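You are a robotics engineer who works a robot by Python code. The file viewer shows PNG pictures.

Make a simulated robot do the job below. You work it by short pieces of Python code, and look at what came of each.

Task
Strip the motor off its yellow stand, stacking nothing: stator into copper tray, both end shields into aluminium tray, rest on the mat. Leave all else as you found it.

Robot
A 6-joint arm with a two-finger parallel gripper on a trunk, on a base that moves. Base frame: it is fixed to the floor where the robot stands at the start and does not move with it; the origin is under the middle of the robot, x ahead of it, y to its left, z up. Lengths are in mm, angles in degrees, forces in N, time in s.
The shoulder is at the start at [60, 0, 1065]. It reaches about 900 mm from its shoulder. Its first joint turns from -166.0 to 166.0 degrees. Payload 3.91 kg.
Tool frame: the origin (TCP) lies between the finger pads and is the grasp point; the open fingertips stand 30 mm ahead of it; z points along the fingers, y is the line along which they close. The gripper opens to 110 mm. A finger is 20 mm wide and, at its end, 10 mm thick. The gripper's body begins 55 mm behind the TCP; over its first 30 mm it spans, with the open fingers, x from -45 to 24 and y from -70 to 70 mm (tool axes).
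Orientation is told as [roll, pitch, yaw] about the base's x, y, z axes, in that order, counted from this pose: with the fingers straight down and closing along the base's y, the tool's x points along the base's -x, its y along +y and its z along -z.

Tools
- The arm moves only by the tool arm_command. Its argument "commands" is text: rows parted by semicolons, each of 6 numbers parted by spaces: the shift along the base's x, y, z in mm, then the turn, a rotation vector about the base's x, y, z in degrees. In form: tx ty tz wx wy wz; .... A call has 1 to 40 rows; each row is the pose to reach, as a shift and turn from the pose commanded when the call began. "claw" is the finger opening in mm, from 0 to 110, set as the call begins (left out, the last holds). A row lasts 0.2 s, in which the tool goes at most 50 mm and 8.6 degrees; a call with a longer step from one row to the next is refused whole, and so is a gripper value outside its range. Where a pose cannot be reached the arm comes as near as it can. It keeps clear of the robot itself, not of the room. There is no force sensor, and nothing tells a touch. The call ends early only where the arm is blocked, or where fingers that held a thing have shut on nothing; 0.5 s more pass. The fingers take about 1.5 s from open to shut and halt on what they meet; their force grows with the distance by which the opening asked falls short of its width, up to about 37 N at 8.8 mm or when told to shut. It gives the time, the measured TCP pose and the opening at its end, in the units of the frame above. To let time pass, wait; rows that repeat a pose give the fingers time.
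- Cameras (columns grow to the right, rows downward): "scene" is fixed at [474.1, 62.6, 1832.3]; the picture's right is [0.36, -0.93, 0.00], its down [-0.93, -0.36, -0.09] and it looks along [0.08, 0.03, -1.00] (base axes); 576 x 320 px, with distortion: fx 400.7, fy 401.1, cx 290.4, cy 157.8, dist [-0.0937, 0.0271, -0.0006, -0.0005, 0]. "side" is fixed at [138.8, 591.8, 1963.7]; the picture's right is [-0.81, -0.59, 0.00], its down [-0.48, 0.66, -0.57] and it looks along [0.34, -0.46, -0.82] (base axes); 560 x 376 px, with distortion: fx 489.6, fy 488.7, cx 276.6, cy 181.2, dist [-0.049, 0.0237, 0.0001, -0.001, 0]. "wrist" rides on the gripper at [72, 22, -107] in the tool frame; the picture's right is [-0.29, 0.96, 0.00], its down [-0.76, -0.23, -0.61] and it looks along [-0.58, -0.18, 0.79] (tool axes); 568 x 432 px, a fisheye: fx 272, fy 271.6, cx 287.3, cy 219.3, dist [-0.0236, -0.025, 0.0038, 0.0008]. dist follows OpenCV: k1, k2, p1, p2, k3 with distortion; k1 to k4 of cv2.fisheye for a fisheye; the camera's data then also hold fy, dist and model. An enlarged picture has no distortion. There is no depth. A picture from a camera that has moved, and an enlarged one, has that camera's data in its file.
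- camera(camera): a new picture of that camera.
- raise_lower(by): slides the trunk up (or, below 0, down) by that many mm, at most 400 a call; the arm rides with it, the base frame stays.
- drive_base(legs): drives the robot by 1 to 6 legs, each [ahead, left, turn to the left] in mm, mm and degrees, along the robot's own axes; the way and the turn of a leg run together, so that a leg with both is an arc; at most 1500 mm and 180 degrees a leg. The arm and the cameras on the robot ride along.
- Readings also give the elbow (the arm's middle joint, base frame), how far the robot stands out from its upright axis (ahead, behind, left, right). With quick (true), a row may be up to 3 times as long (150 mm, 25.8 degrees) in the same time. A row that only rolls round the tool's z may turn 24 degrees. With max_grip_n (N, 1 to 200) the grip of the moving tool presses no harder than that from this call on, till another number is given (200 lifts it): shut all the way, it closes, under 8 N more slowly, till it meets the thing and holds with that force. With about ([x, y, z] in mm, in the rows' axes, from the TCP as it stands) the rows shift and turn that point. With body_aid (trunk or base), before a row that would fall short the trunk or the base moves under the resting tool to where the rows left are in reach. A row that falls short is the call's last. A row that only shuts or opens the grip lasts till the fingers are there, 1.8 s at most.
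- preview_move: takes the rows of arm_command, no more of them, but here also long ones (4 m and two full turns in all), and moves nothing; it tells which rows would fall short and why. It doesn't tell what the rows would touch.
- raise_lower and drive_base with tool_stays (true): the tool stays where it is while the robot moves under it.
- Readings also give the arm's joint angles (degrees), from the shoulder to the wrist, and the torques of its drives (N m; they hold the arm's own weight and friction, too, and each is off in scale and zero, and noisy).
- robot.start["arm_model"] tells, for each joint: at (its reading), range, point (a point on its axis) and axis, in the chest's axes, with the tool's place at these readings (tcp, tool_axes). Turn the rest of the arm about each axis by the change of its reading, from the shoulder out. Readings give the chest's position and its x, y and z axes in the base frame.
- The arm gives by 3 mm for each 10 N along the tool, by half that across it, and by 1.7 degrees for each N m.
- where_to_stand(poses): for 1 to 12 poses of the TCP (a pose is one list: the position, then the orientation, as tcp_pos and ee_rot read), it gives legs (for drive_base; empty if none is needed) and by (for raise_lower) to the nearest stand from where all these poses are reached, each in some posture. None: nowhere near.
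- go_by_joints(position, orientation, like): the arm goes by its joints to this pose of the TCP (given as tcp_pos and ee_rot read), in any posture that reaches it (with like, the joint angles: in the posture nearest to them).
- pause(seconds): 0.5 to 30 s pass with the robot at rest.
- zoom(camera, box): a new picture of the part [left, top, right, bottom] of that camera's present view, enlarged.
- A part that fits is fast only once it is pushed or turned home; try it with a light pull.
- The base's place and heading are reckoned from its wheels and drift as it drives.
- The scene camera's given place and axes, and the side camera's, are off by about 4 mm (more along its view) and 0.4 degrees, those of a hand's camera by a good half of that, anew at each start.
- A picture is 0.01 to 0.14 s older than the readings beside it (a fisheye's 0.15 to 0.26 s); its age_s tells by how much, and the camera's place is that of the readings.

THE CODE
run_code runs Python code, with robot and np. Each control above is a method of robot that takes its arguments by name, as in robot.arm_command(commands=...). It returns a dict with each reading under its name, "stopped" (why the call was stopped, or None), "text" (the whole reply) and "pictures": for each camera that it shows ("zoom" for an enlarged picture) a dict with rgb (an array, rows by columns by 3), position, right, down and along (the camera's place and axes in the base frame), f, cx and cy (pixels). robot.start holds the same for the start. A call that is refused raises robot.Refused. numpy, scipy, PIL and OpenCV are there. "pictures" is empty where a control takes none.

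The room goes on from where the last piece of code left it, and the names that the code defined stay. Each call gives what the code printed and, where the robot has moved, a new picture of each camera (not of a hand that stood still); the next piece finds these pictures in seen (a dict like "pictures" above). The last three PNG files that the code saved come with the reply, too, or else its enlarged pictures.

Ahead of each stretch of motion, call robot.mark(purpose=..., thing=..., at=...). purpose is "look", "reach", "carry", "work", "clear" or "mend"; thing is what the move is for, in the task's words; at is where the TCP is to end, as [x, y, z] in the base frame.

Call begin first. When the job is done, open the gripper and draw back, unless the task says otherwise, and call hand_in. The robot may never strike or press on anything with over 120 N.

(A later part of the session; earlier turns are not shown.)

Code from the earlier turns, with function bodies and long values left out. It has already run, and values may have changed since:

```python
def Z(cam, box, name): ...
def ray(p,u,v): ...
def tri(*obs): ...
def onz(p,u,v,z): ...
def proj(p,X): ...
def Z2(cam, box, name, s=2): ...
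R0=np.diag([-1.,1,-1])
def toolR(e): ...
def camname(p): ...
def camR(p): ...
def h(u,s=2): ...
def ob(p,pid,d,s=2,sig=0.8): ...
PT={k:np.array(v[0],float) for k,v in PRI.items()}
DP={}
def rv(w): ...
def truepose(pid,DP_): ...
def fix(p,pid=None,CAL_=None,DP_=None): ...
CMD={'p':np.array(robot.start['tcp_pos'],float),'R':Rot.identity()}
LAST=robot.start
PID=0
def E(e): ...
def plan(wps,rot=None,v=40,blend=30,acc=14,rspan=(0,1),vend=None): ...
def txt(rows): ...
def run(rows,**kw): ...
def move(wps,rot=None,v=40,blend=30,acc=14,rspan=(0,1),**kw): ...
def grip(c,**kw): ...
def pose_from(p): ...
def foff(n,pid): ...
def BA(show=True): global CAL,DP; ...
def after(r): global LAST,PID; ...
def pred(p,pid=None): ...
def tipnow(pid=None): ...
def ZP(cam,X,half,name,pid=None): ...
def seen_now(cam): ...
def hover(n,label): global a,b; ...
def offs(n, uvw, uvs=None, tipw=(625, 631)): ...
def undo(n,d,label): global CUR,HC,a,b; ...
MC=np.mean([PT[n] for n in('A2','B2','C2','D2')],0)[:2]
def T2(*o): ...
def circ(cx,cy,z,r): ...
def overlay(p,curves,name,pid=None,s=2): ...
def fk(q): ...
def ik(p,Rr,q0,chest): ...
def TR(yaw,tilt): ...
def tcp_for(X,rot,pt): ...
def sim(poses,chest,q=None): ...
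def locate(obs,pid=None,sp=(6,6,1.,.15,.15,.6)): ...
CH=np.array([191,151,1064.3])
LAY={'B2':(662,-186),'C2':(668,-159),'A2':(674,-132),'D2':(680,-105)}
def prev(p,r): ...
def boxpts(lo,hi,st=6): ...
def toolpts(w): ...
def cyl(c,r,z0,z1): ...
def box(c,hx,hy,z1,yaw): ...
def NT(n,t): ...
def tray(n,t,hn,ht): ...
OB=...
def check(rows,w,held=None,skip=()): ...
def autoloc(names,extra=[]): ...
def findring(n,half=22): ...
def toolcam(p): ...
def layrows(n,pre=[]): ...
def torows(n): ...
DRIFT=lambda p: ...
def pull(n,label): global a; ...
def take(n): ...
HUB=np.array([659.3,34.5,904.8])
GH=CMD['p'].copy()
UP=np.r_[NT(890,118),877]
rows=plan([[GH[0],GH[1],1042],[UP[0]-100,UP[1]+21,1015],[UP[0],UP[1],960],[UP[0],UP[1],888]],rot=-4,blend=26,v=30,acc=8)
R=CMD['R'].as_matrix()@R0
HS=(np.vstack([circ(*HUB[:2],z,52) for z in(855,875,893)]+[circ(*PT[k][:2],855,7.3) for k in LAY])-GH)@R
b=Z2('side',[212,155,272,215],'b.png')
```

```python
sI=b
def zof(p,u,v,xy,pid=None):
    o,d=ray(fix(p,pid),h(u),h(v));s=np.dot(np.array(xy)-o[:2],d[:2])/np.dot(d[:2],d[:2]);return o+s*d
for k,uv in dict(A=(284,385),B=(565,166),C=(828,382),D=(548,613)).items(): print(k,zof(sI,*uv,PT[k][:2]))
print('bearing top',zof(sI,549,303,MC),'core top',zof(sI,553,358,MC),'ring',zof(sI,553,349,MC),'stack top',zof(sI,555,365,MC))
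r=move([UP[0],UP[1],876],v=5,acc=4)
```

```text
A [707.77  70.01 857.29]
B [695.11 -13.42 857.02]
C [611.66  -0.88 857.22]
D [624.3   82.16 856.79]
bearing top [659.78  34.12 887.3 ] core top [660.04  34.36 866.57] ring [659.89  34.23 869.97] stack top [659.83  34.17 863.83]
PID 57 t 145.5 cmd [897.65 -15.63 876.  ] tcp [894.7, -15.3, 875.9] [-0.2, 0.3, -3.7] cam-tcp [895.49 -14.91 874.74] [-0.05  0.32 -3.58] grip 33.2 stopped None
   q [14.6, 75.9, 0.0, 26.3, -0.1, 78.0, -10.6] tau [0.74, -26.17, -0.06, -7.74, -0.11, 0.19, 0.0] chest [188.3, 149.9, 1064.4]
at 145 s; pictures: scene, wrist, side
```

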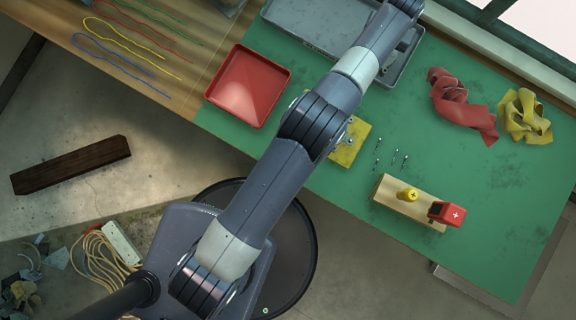

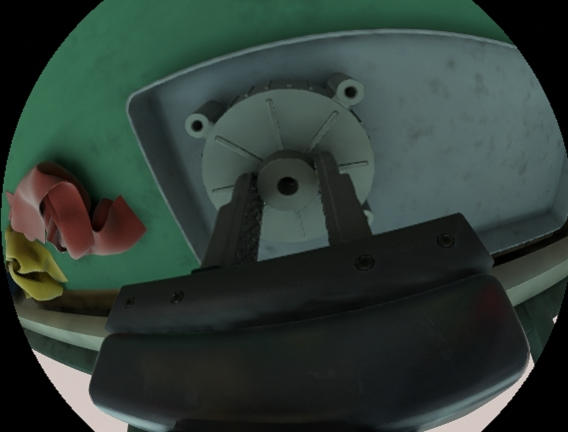

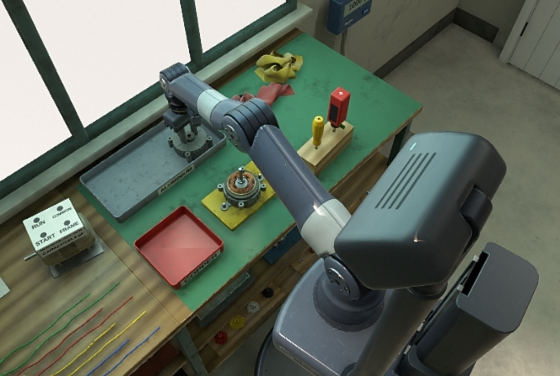

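```python
r=move([UP[0],UP[1],874],v=5,acc=4)
robot.mark(purpose='clear',thing='upper end shield',at=(CMD['p']+[0,0,60]).tolist())
r=grip(46)
overlay(sI,[circ(*MC,857,50.5),circ(*MC,867,46.5),circ(*MC,857,46.5),circ(*MC,871,38.5),circ(*MC,887.3,11),circ(*MC,867,17.5)],'a.png',s=3)
```

```text
PID 58 t 145.7 cmd [897.65 -15.63 874.  ] tcp [894.6, -15.5, 875.8] [-0.2, 0.3, -3.7] cam-tcp [895.35 -15.14 874.71] [-0.06  0.33 -3.59] grip 33.2 stopped None
   q [14.6, 76.0, 0.0, 26.2, -0.1, 78.0, -10.6] tau [1.01, -23.73, -0.08, -7.06, -0.02, -0.03, -0.05] chest [188.1, 149.9, 1064.4]
PID 59 t 146.3 cmd [897.65 -15.63 874.  ] tcp [894.3, -14.7, 872.8] [-0.1, 0.4, -3.7] cam-tcp [894.47 -15.69 874.26] [-0.05  0.29 -3.71] grip 46.5 stopped None
   q [14.6, 76.1, 0.0, 26.3, -0.1, 77.9, -10.6] tau [0.13, -25.06, -0.11, -6.68, -0.06, 0.02, 0.02] chest [188.1, 149.8, 1064.3]
at 146 s; pictures: scene, wrist, side, a.png
```

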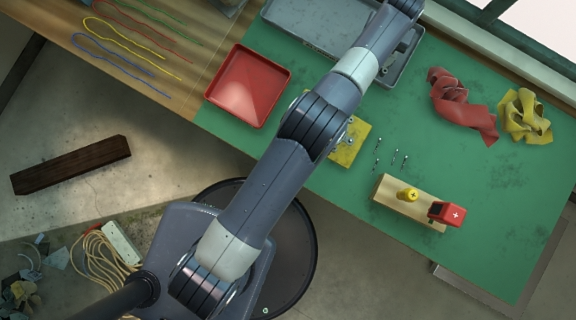

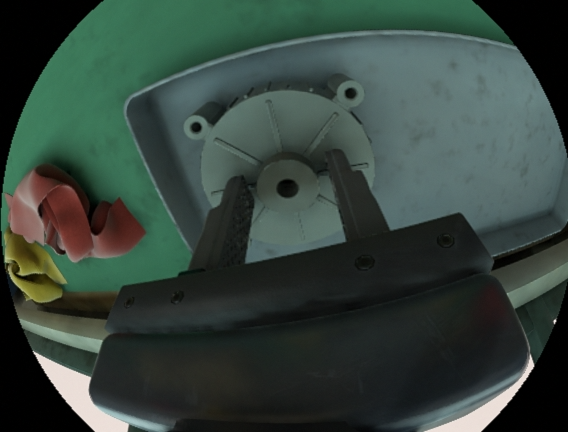

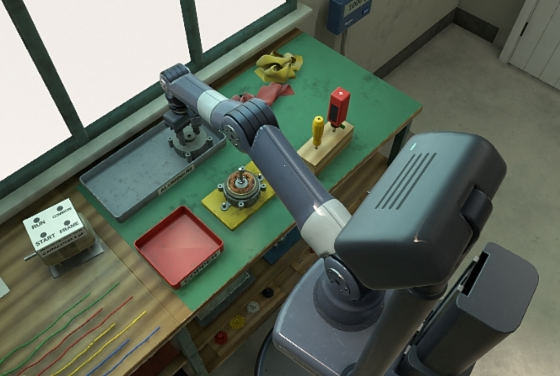

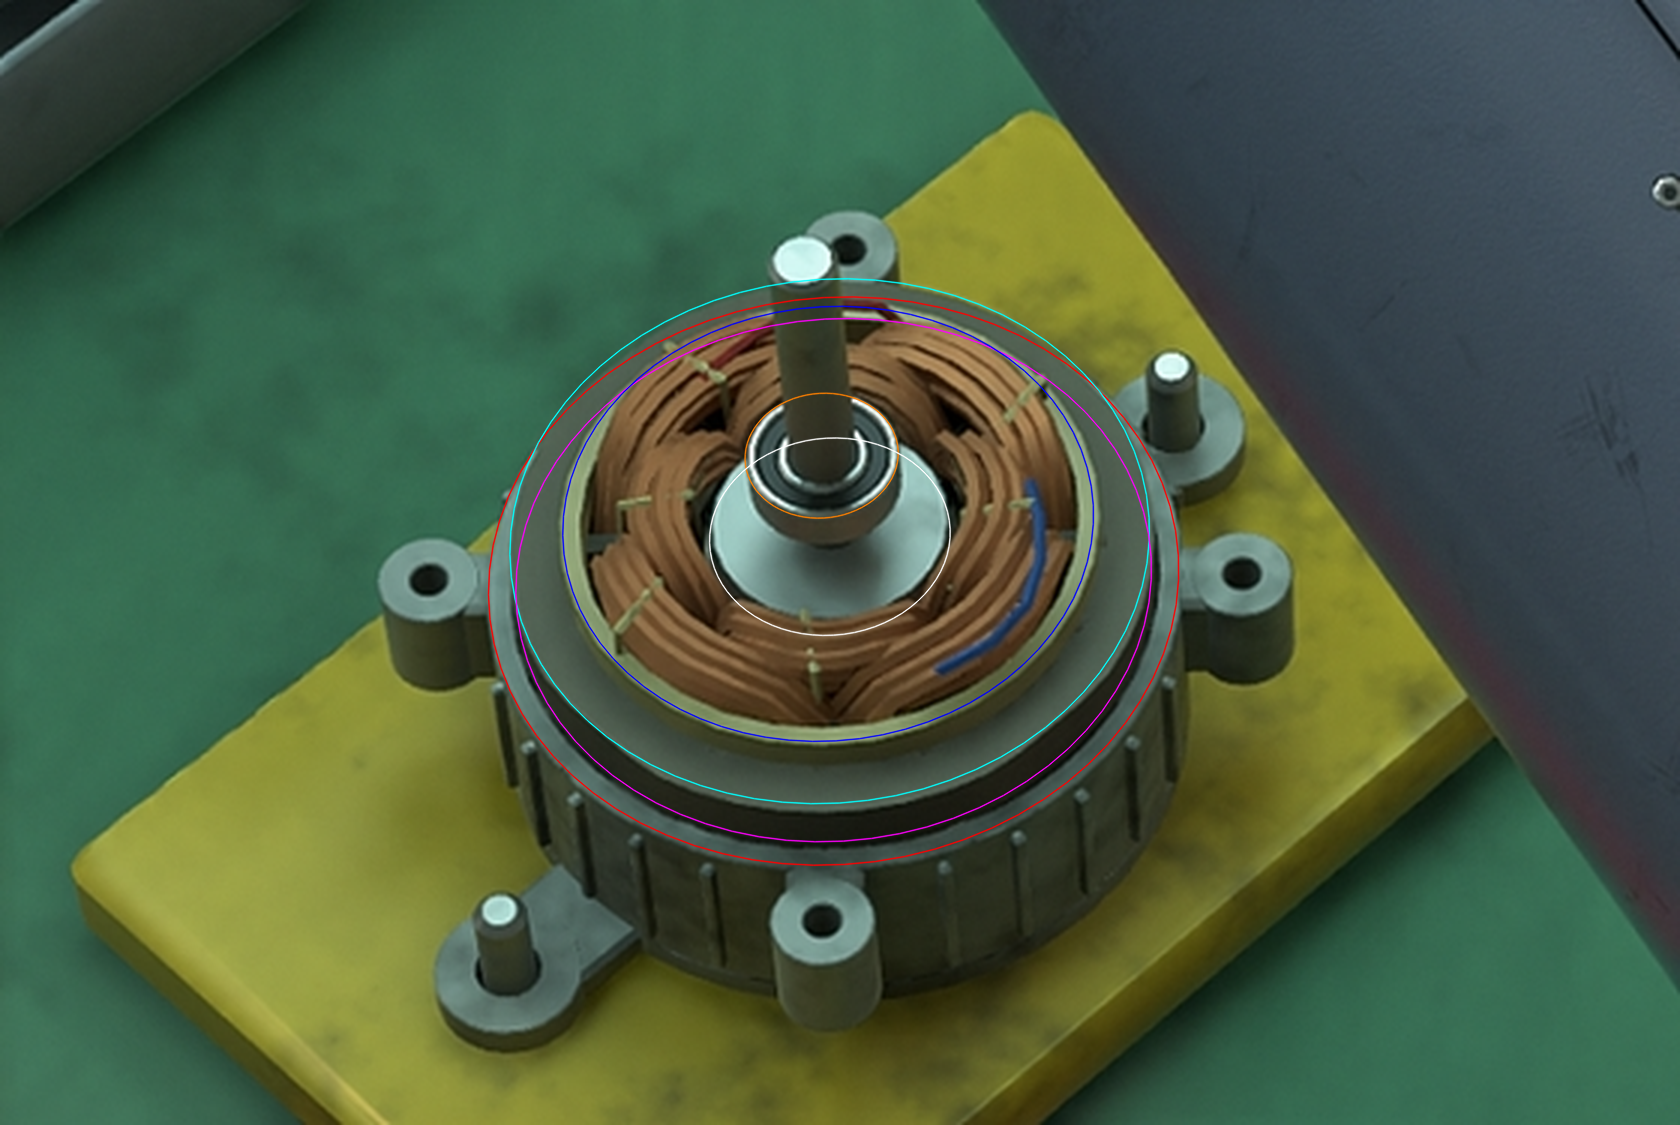

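```python
for k in ['motor','hub','shaft','earA2','earB2','earC2','earD2']: OB.pop(k)
OB.update(lower=cyl(MC,52,816,857),stator=cyl(MC,46.5,816,867),wind=cyl(MC,38,816,879),bearing=cyl(MC,11,816,887.4),shaft=cyl(MC,5,816,935),upper=cyl(UP,60,803,842),uhub=cyl(UP,17,803,854))
for k in LAY: OB['ear'+k]=cyl(PT[k],7,840,857)
SH=np.array([659.6,34.3]);GP=np.array([10,0,30])+3*np.array([-np.sqrt(.5),0,np.sqrt(.5)])   # tool point on the shaft axis
rot=TR(20,45);hv=tcp_for([*SH,899],rot,GP)
rows=plan([CMD['p']+[0,0,70],hv+[15,0,75],hv],rot,rspan=(0.12,.85),blend=35,acc=10);check(rows,28);print(robot.preview_move(commands=txt(rows))['text'])
rl=TR(75,-45);RL=np.array([705,-255,803+17.5])
sim([('grasp',hv,rot),('up',hv+[0,0,90],rot),('lay',tcp_for(RL,rl,GP),rl)],CH)
```

```text
13 rows; near: {('fingers', 'upper'): (2.0, 0), ('fingers', 'uhub'): (0.0, 0), ('fingers', 'shaft'): (6.8, 24), ('fingers', 'bearing'): (12.1, 13), ('fingers', 'wind'): (20.0, 13)}
every row is in reach
grasp [  34.   34.  118.   94.   35. -139.] min [  15.   34.   39.    1.   25. -139.] max [ 34.  70. 118.  94.  69. -13.] err 0.0 turn 51
up [  34.   19.  115.   69.   38. -109.] min [  34.   19.  115.   69.   35. -137.] max [  34.   33.  118.   92.   38. -109.] err 0.0 turn 0
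lay [ 26.  68.  65. -58.  55. -62.] min [  26.   21.   65.  -58.   36. -104.] max [ 34.  68. 112.  59.  55. -62.] err 0.0 turn 102
at 146 s; pictures: scene, wrist, side
```

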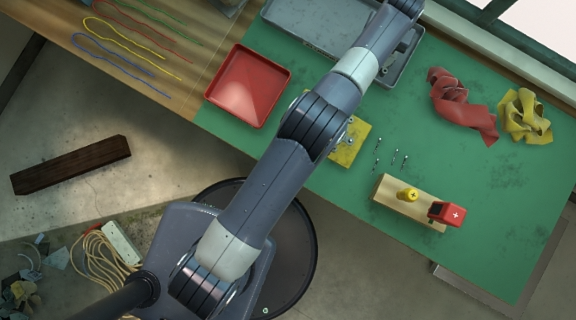

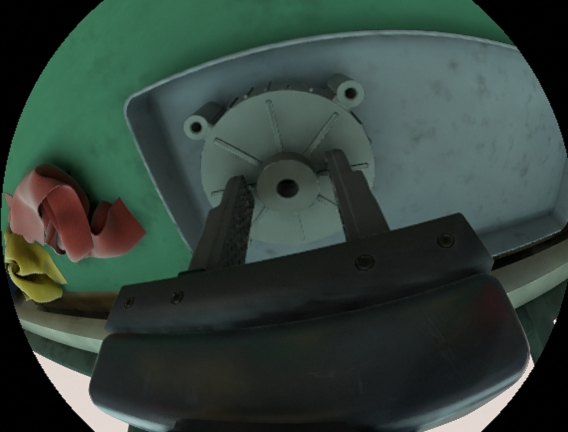

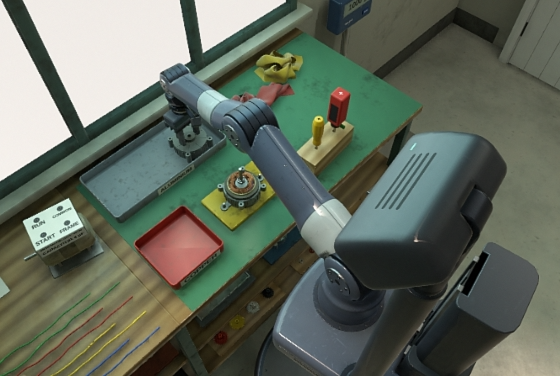

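```python
robot.mark(purpose='reach',thing='rotor',at=(hv-[0,0,9]).tolist())
r=run(rows);after(robot.pause(seconds=.5));DP[PID]=DRIFT(0)
PT.update(lA=np.array([707.77,70.01,857.1]),lB=np.array([695.11,-13.42,857.1]),lC=np.array([611.66,-.88,857.1]),lD=np.array([624.3,82.16,857.1]),brg=np.array([659.7,34.2,887.3]))
for k in ['A','B','C','D','A2','B2','C2','D2','eC','eD','hub','T_tip']: PT['_'+k]=PT.pop(k)
def pred(p,pid=None):
    pid=PID if pid is None else pid
    q=fix(p,pid); t,R=truepose(pid,DP);o={}
    for n,X in PT.items():
        if n[0]=='_': continue
        u=proj(q,(t+R@(X+foff(n,pid))) if n.startswith('T_') else X)
        if 0<u[0]<p['rgb'].shape[1] and 0<u[1]<p['rgb'].shape[0]: o[n]=tuple(np.round(u*2+.5).astype(int).tolist())
    print(o)
a=Z2('wrist',[170,30,400,260],'a.png');pred(a)
c=Z2('scene',[298,93,362,157],'c.png');pred(c)
```

```text
PID 60 t 149.3 cmd [643.49  28.44 927.28] tcp [640.4, 28.9, 926.9] [-0.2, -44.9, 20.3] cam-tcp [640.87  28.7  926.96] [ -0.32 -44.92  20.22] grip 46.5 stopped None
   q [33.9, 33.8, 0.0, 118.5, 94.5, 34.6, -139.4] tau [-0.17, -12.74, 0.0, -3.09, 0.18, 0.6, 0.06] chest [187.6, 151.4, 1064.3]
PID 61 t 149.8 cmd [643.49  28.44 927.28] tcp [640.5, 29.0, 927.1] [-0.3, -44.7, 20.2] cam-tcp [640.94  28.73 927.17] [ -0.33 -44.87  20.25] grip 46.5 stopped None
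   q [33.8, 33.8, 0.0, 118.5, 94.4, 34.5, -139.2] tau [0.29, -12.94, -0.01, -3.25, 0.2, 0.68, 0.04] chest [187.6, 151.4, 1064.3]
{'T_fr1': (416, 795), 'T_fr2': (461, 894), 'T_fl1': (724, 708), 'T_fl2': (750, 821), 'T_s2': (1034, 1087), 'pin1': (861, 425), 'shaft': (623, 983), 'pin2': (27, 401), 'lA': (670, 631), 'lB': (254, 652), 'lC': (222, 252), 'lD': (898, 298), 'brg': (557, 683)}
{'T_fr1': (672, 314), 'T_fr2': (680, 245), 'T_fl1': (471, 309), 'T_fl2': (476, 240), 'T_s1': (414, 451), 'T_s2': (412, 491), 'pin1': (315, 208), 'shaft': (583, 273), 'pin2': (783, 472), 'lA': (488, 100), 'lB': (782, 267), 'lC': (617, 559), 'lD': (322, 391), 'brg': (564, 308)}
at 150 s; pictures: scene, wrist, side, a.png, c.png
```

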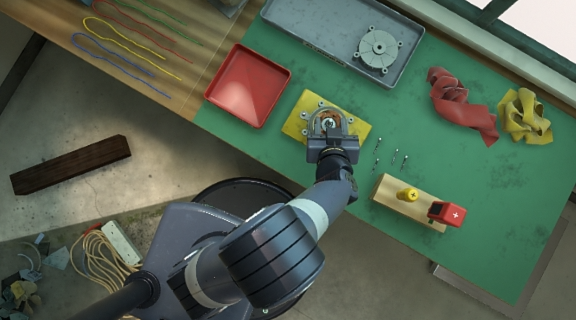

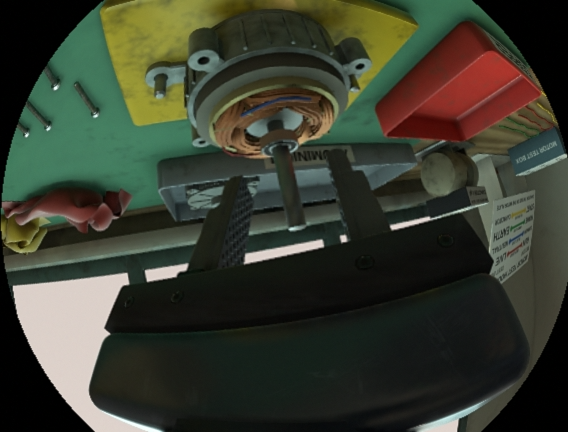

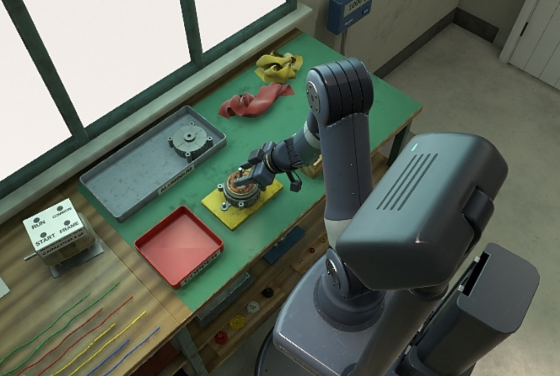

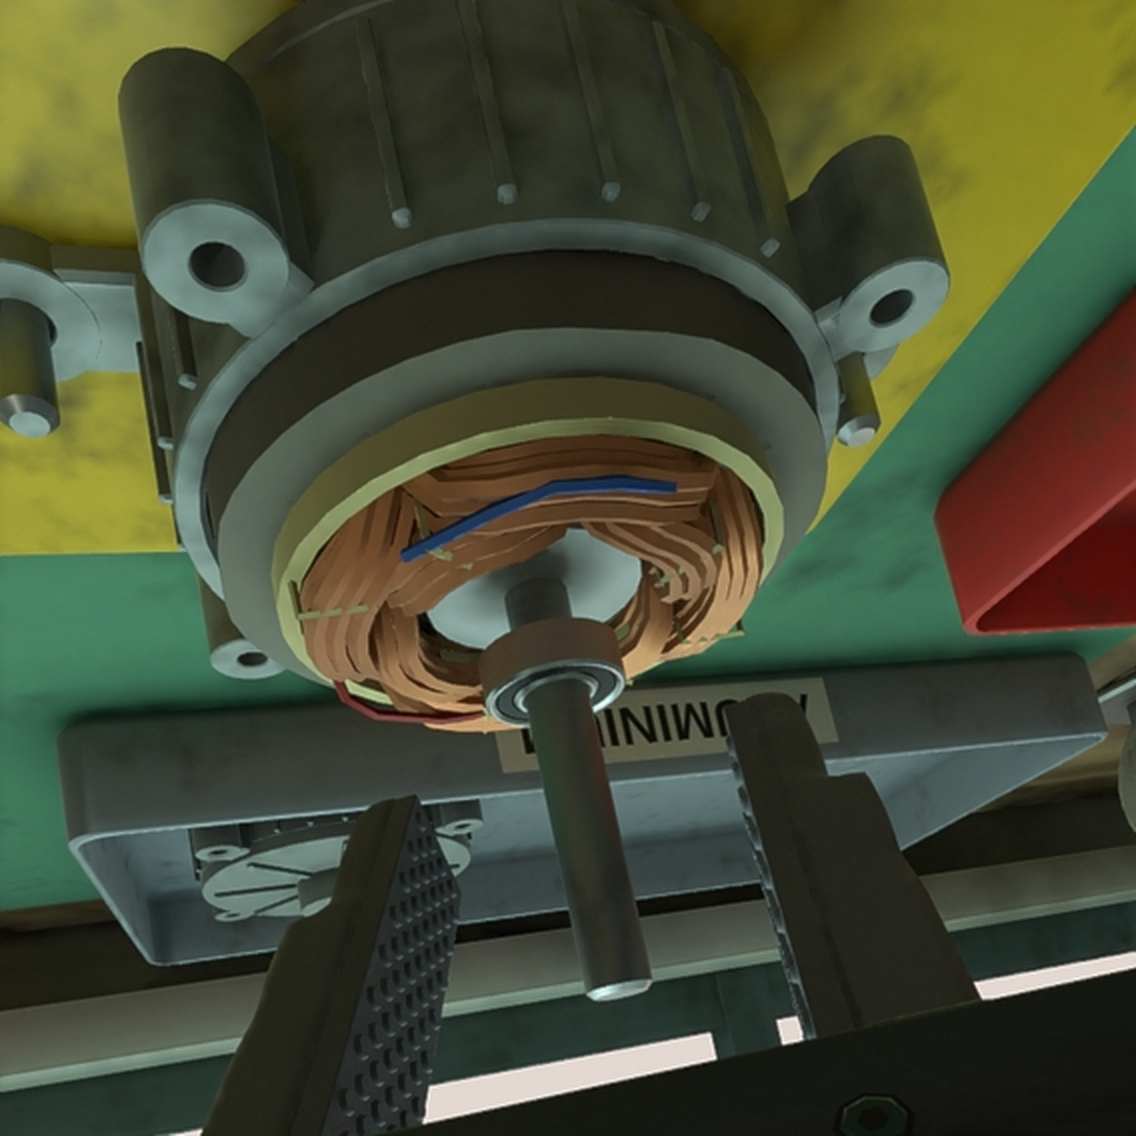

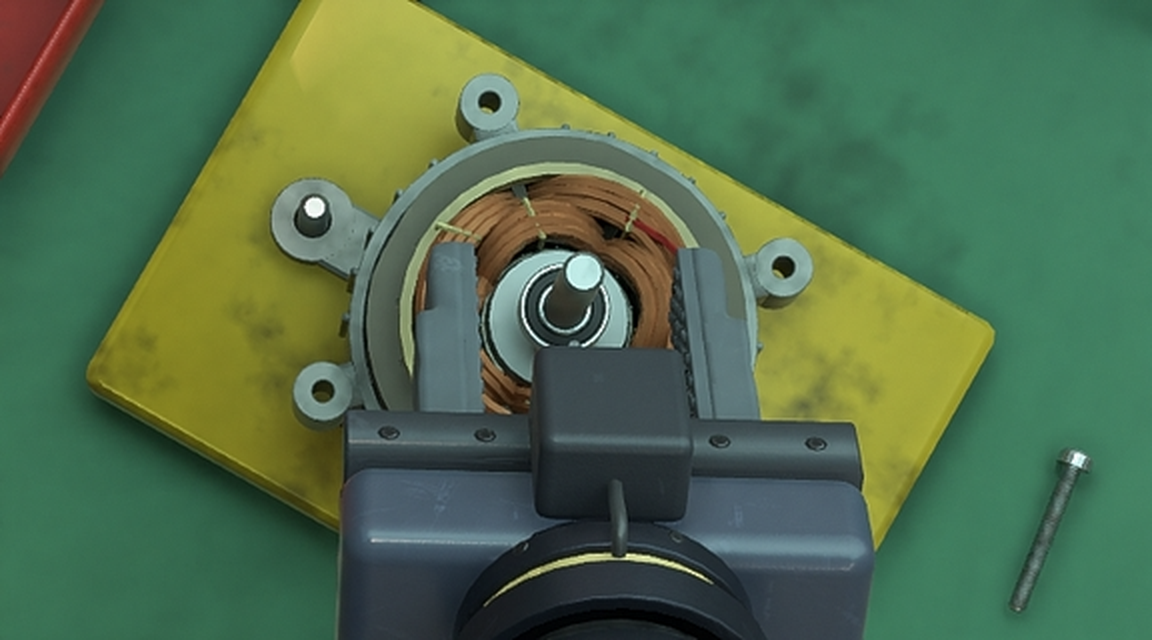

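```python
t,R=locate([(a,dict(lC=(217,264),lD=(893,306),lB=(252,659),pin1=(858,433),shaft=(619,992),brg=(555,692))),(c,dict(T_fl2=(474,243),T_fr2=(679,249)))],sp=(3,3,1,.2,.2,.3))
wR=a;pidR=PID
d=np.r_[SH,890.5]-(t+R@(GP+[0,.1,0]));print(d)
r=move(CMD['p']+d,v=5,acc=5,claw=26)
r=grip(0)
GR=CMD['p'].copy()
robot.mark(purpose='carry',thing='rotor to the mat',at=tcp_for(RL,rl,GP).tolist())
if 7<LAST['grip_width']<12: r=move(CMD['p']+[0,0,20],v=6,acc=4)
a=Z2('wrist',[170,30,400,260],'a.png');b=Z2('side',[212,155,272,215],'b.png')
```

```text
d [ 2.68 -0.22 -0.66  0.03  0.03 -0.17] rms 0.7526813690179128 true [643.63  28.51 926.51] [ -0.28 -44.85  20.04] true-cmd [ 0.14  0.07 -0.78] [-0.24  0.08 -0.15]
[-0.08 -0.01 -7.68]
PID 62 t 150.7 cmd [643.41  28.43 919.6 ] tcp [638.7, 29.6, 918.9] [-0.3, -44.7, 20.1] cam-tcp [640.94  28.61 918.48] [ -0.14 -44.91  20.07] grip 26.5 stopped None
   q [33.9, 35.2, 0.0, 118.5, 96.3, 34.7, -141.6] tau [0.55, -12.66, -0.01, -2.9, 0.29, 0.76, -0.04] chest [187.6, 151.4, 1064.2]
PID 63 t 151.5 cmd [643.41  28.43 919.6 ] tcp [639.0, 29.9, 918.5] [-0.2, -44.7, 20.1] cam-tcp [641.32  28.86 918.1 ] [ -0.03 -44.88  20.01] grip 9.3 stopped None
   q [33.9, 35.3, 0.0, 118.4, 96.2, 34.7, -141.5] tau [0.63, -12.55, 0.0, -3.47, 0.21, 0.69, 0.02] chest [187.6, 151.5, 1064.2]
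PID 64 t 153.0 cmd [643.41  28.43 939.6 ] tcp [639.7, 28.8, 939.4] [-0.3, -44.6, 20.1] cam-tcp [639.75  28.41 939.01] [ -0.18 -44.83  20.02] grip 9.2 stopped None
   q [33.9, 31.5, 0.0, 118.4, 90.8, 34.4, -134.9] tau [-0.3, -12.76, -0.09, -4.4, 0.37, 0.89, 0.04] chest [187.7, 151.4, 1064.2]
at 153 s; pictures: scene, wrist, side, a.png, b.png
```

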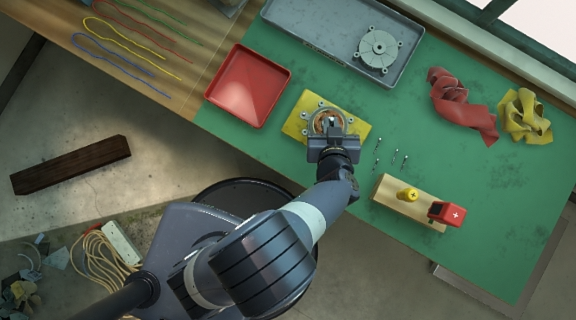

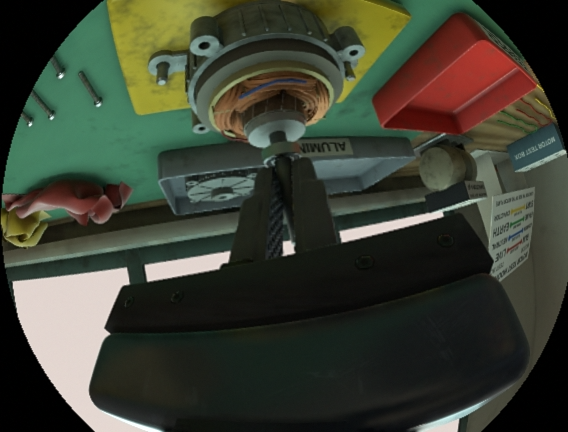

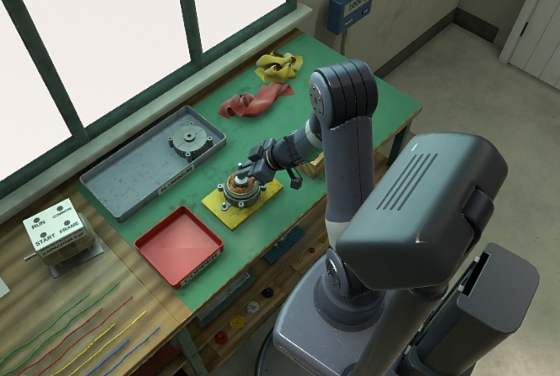

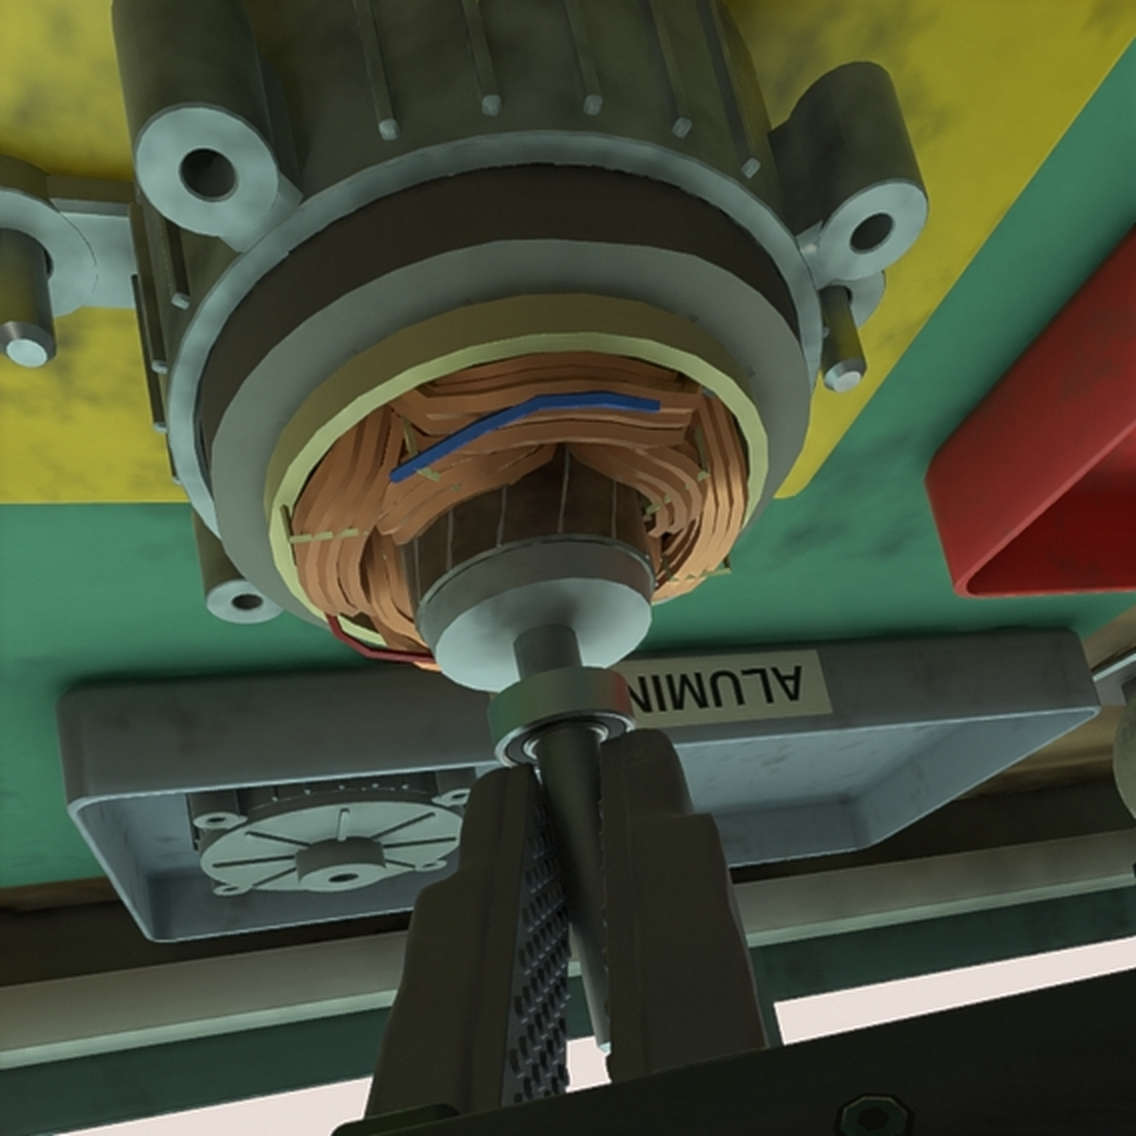

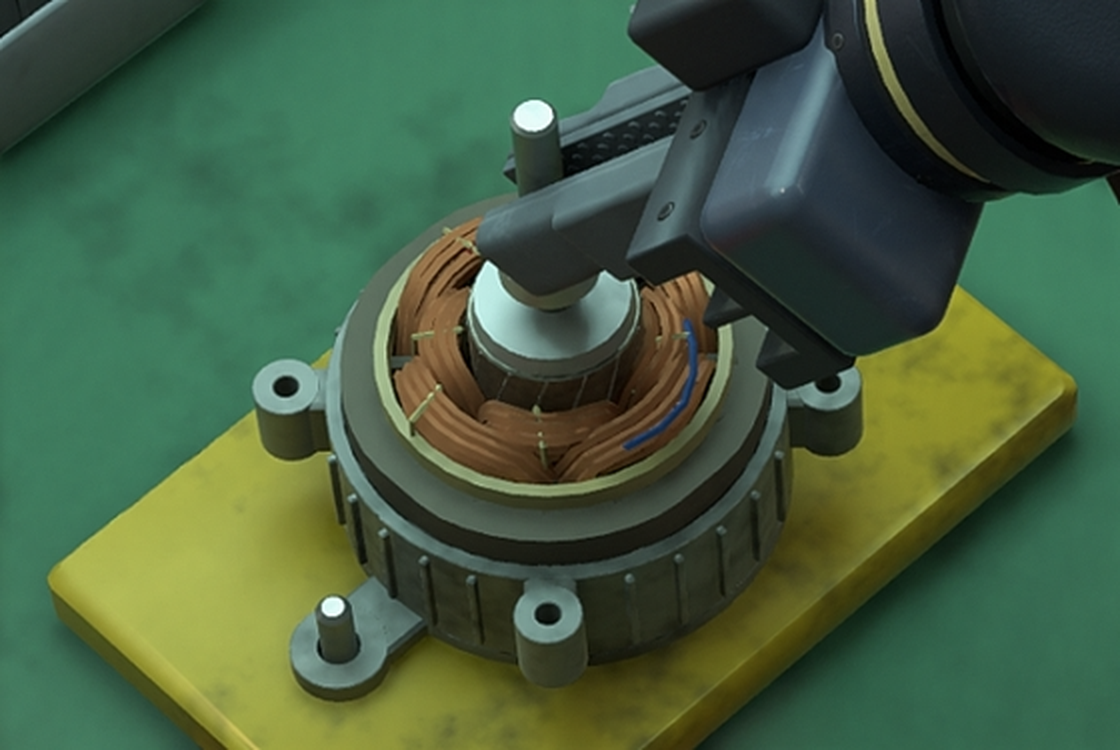

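```python
r=move(GR+[0,0,90],v=18,acc=7);after(robot.pause(seconds=.5));DP[PID]=DRIFT(0)
a=Z2('wrist',[170,0,400,230],'a.png');pred(a);b=ZP('side',[*SH,930],32,'b.png')
```

```text
PID 65 t 154.8 cmd [ 643.41   28.43 1009.6 ] tcp [640.1, 29.6, 1009.5] [-0.3, -44.6, 20.1] cam-tcp [ 640.4    28.33 1009.45] [ -0.27 -44.74  20.16] grip 9.2 stopped None
   q [33.9, 19.9, 0.0, 115.9, 71.1, 36.7, -110.8] tau [0.05, -11.32, -0.09, -5.83, 0.7, 0.46, -0.04] chest [187.5, 151.5, 1064.2]
PID 66 t 155.3 cmd [ 643.41   28.43 1009.6 ] tcp [640.1, 29.5, 1009.4] [-0.3, -44.6, 20.1] cam-tcp [ 640.4    28.3  1009.37] [ -0.29 -44.74  20.16] grip 9.2 stopped None
   q [33.9, 19.9, 0.0, 115.9, 71.1, 36.7, -110.9] tau [0.33, -11.02, -0.14, -5.75, 0.65, 0.5, -0.01] chest [187.5, 151.5, 1064.2]
{'T_fr1': (537, 919), 'T_fr2': (571, 1012), 'T_fl1': (598, 902), 'T_fl2': (629, 998), 'pin1': (740, 288), 'shaft': (525, 668), 'pin2': (36, 179), 'lA': (592, 505), 'lB': (237, 483), 'lD': (737, 68), 'brg': (475, 443)}
at 155 s; pictures: scene, wrist, side, a.png, b.png
```

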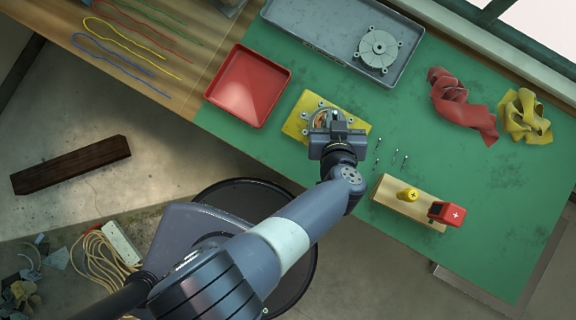

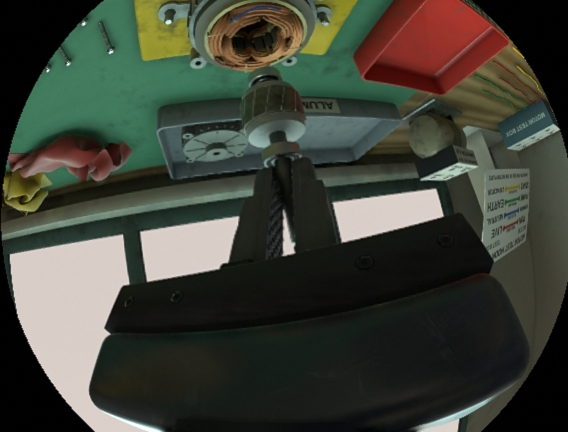

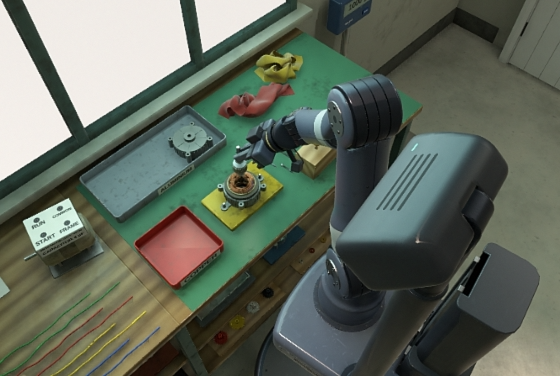

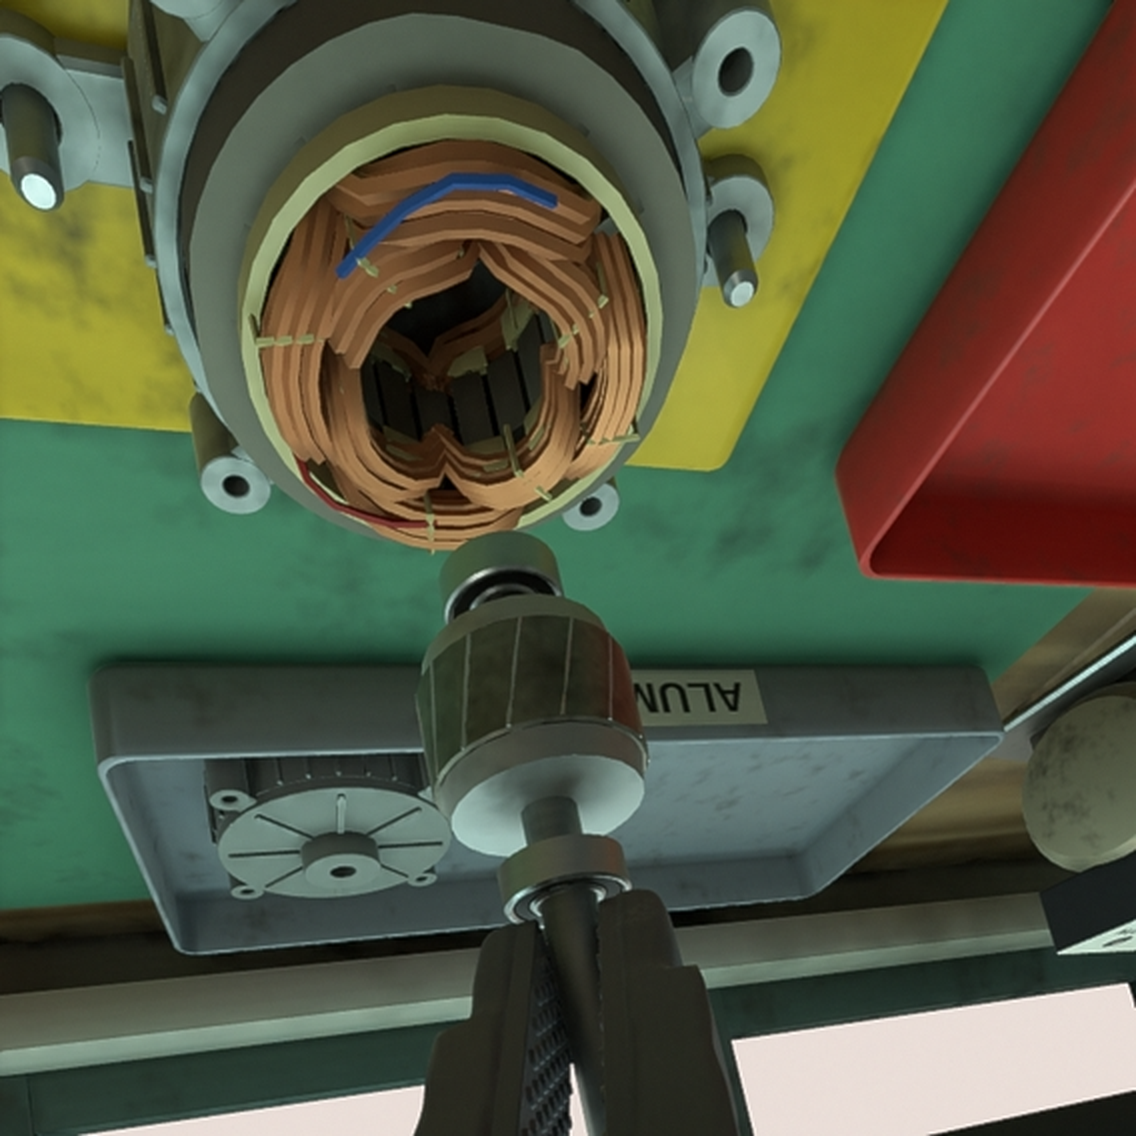

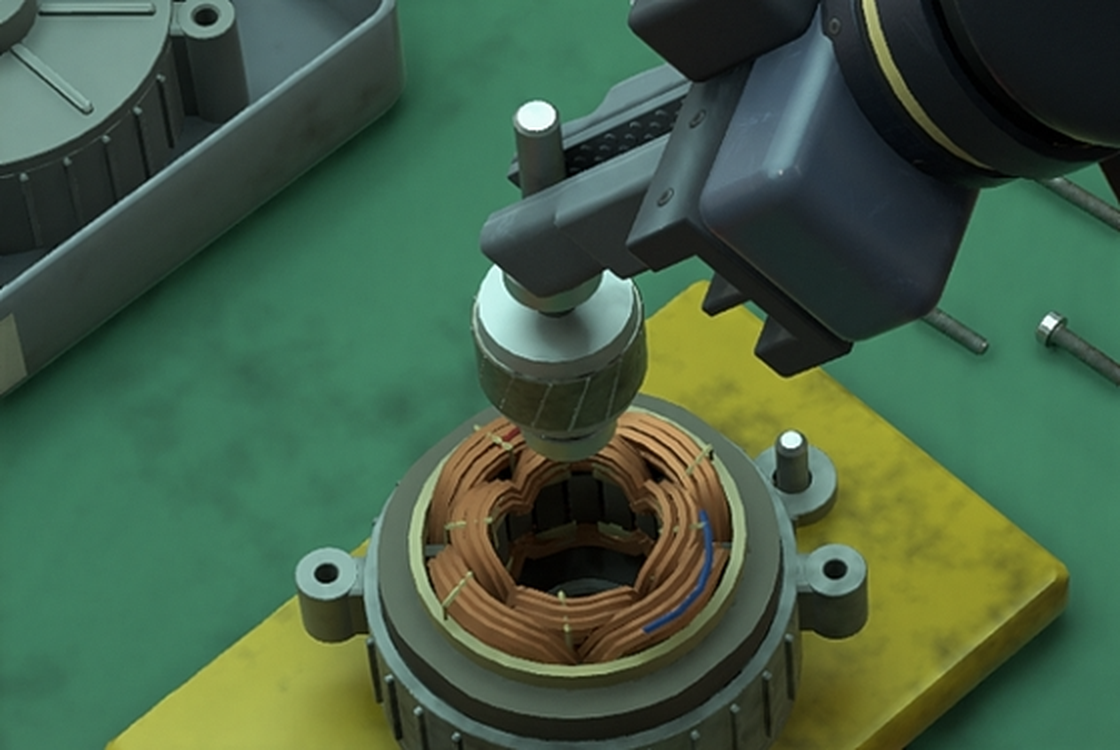

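```python
t,R=locate([(a,dict(lA=(591,507),lB=(236,485),lD=(737,71),pin1=(740,292)))],sp=(3,3,1,.2,.2,.3))
g=t+R@GP;print(g)
prof=[(44.2,5),(-3.2,11),(-27,18.2),(-47,18.2),(-71,11)]
cs=[circ(g[0],g[1],g[2]+dz,r_) for dz,r_ in prof]
overlay(b,cs,'b.png');overlay(a,cs,'a.png',PID)
HR=(np.vstack(cs)-t)@R
for k in('bearing','shaft'): OB.pop(k)
OB['screws']=box((635,-148),55,48,813,0)
rl=TR(75,-45);RL=np.array([705,-258,803+18.2+5]);tg=tcp_for(RL,rl,GP)
rows=plan([[705,-110,1000],tg+[0,0,90],tg],rl,rspan=(0.0,.9),blend=45,acc=8,v=32);check(rows,9,HR);print(robot.preview_move(commands=txt(rows))['text'])
```

```text
d [ 3.28 -0.54 -0.09 -0.05  0.05 -0.  ] rms 0.43047136281945875 true [ 643.68   27.76 1009.28] [ -0.33 -44.68  20.19] true-cmd [ 0.28 -0.67 -0.33] [-0.33  0.22 -0.04]
[659.69  33.45 980.9 ]
18 rows; near: {('held', 'mat'): (4.7, 18), ('fingers', 'mat'): (12.1, 18), ('body', 'rag'): (23.0, 18)}
every row is in reach
at 155 s; pictures: scene, wrist, side, b.png, a.png
```

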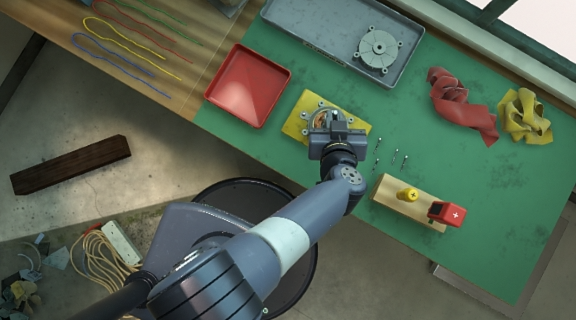

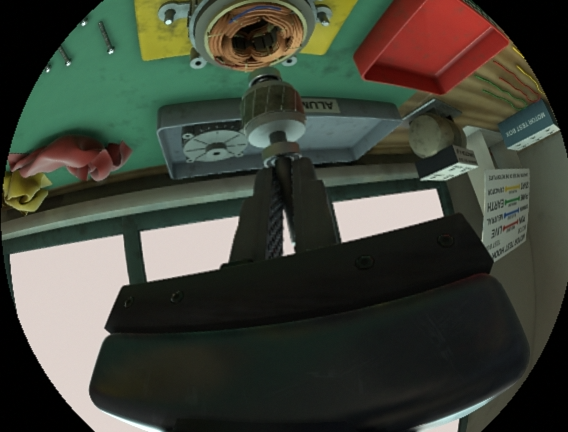

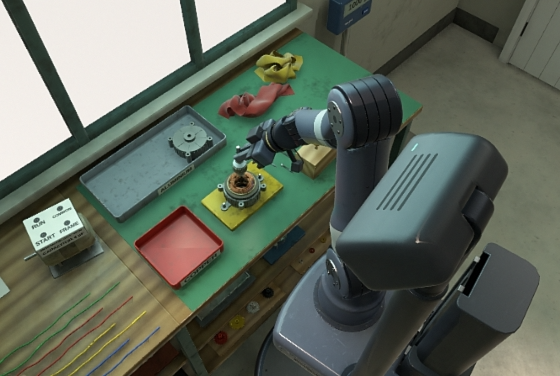

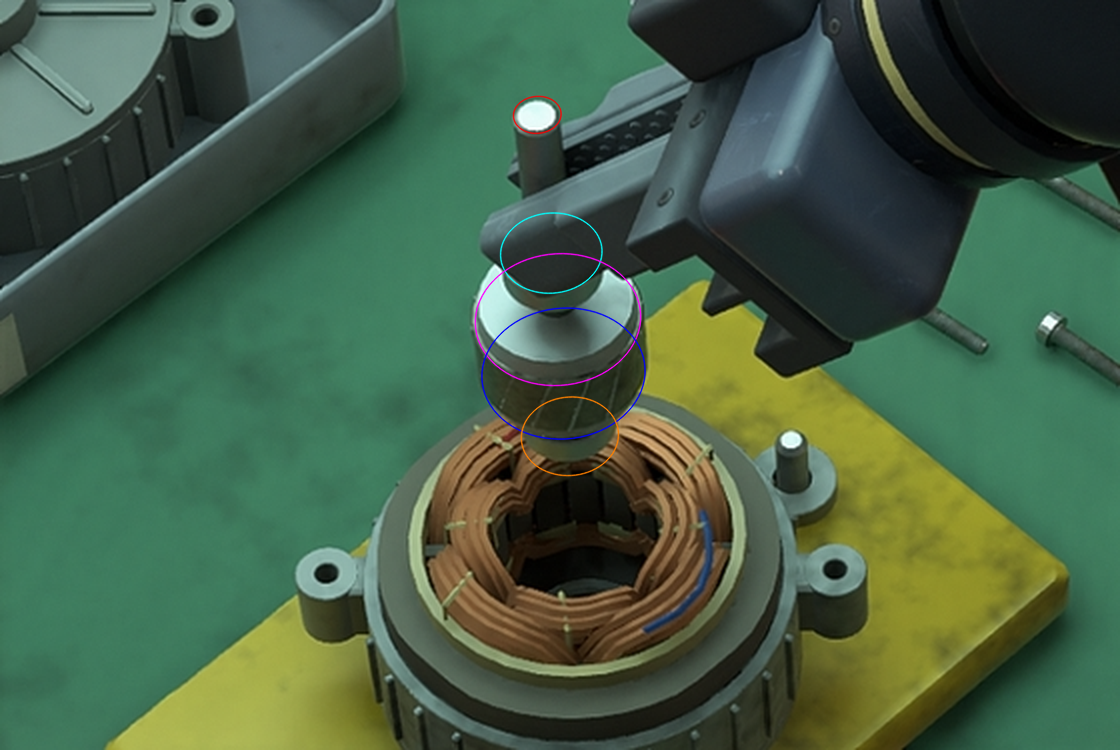

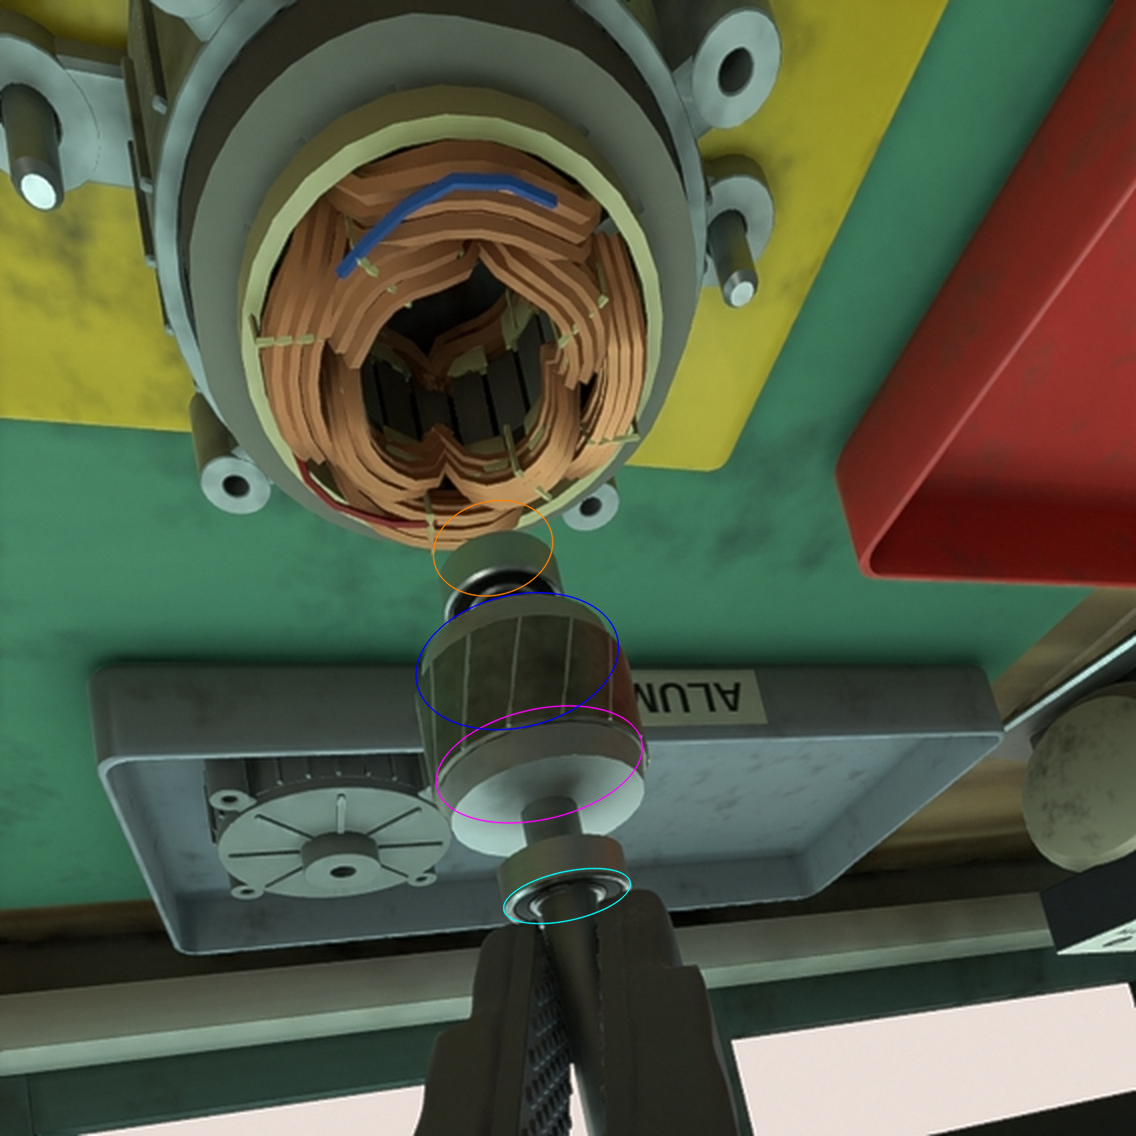

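```python
wRot=a
r=run(rows)
a=Z2('wrist',[170,0,400,230],'a.png');b=ZP('scene',RL,35,'b.png')
```

```text
PID 67 t 159.8 cmd [ 712.32 -230.68  843.34] tcp [710.0, -230.0, 843.3] [0.4, 44.9, 75.2] cam-tcp [ 710.15 -229.14  842.95] [ 0.43 44.86 75.24] grip 9.2 stopped None
   q [26.0, 67.0, 0.0, 64.7, -57.4, 55.5, -63.3] tau [0.2, -23.51, -0.08, -5.51, -1.09, 0.59, 0.03] chest [189.5, 150.9, 1063.9]
at 160 s; pictures: scene, wrist, side, a.png, b.png
```

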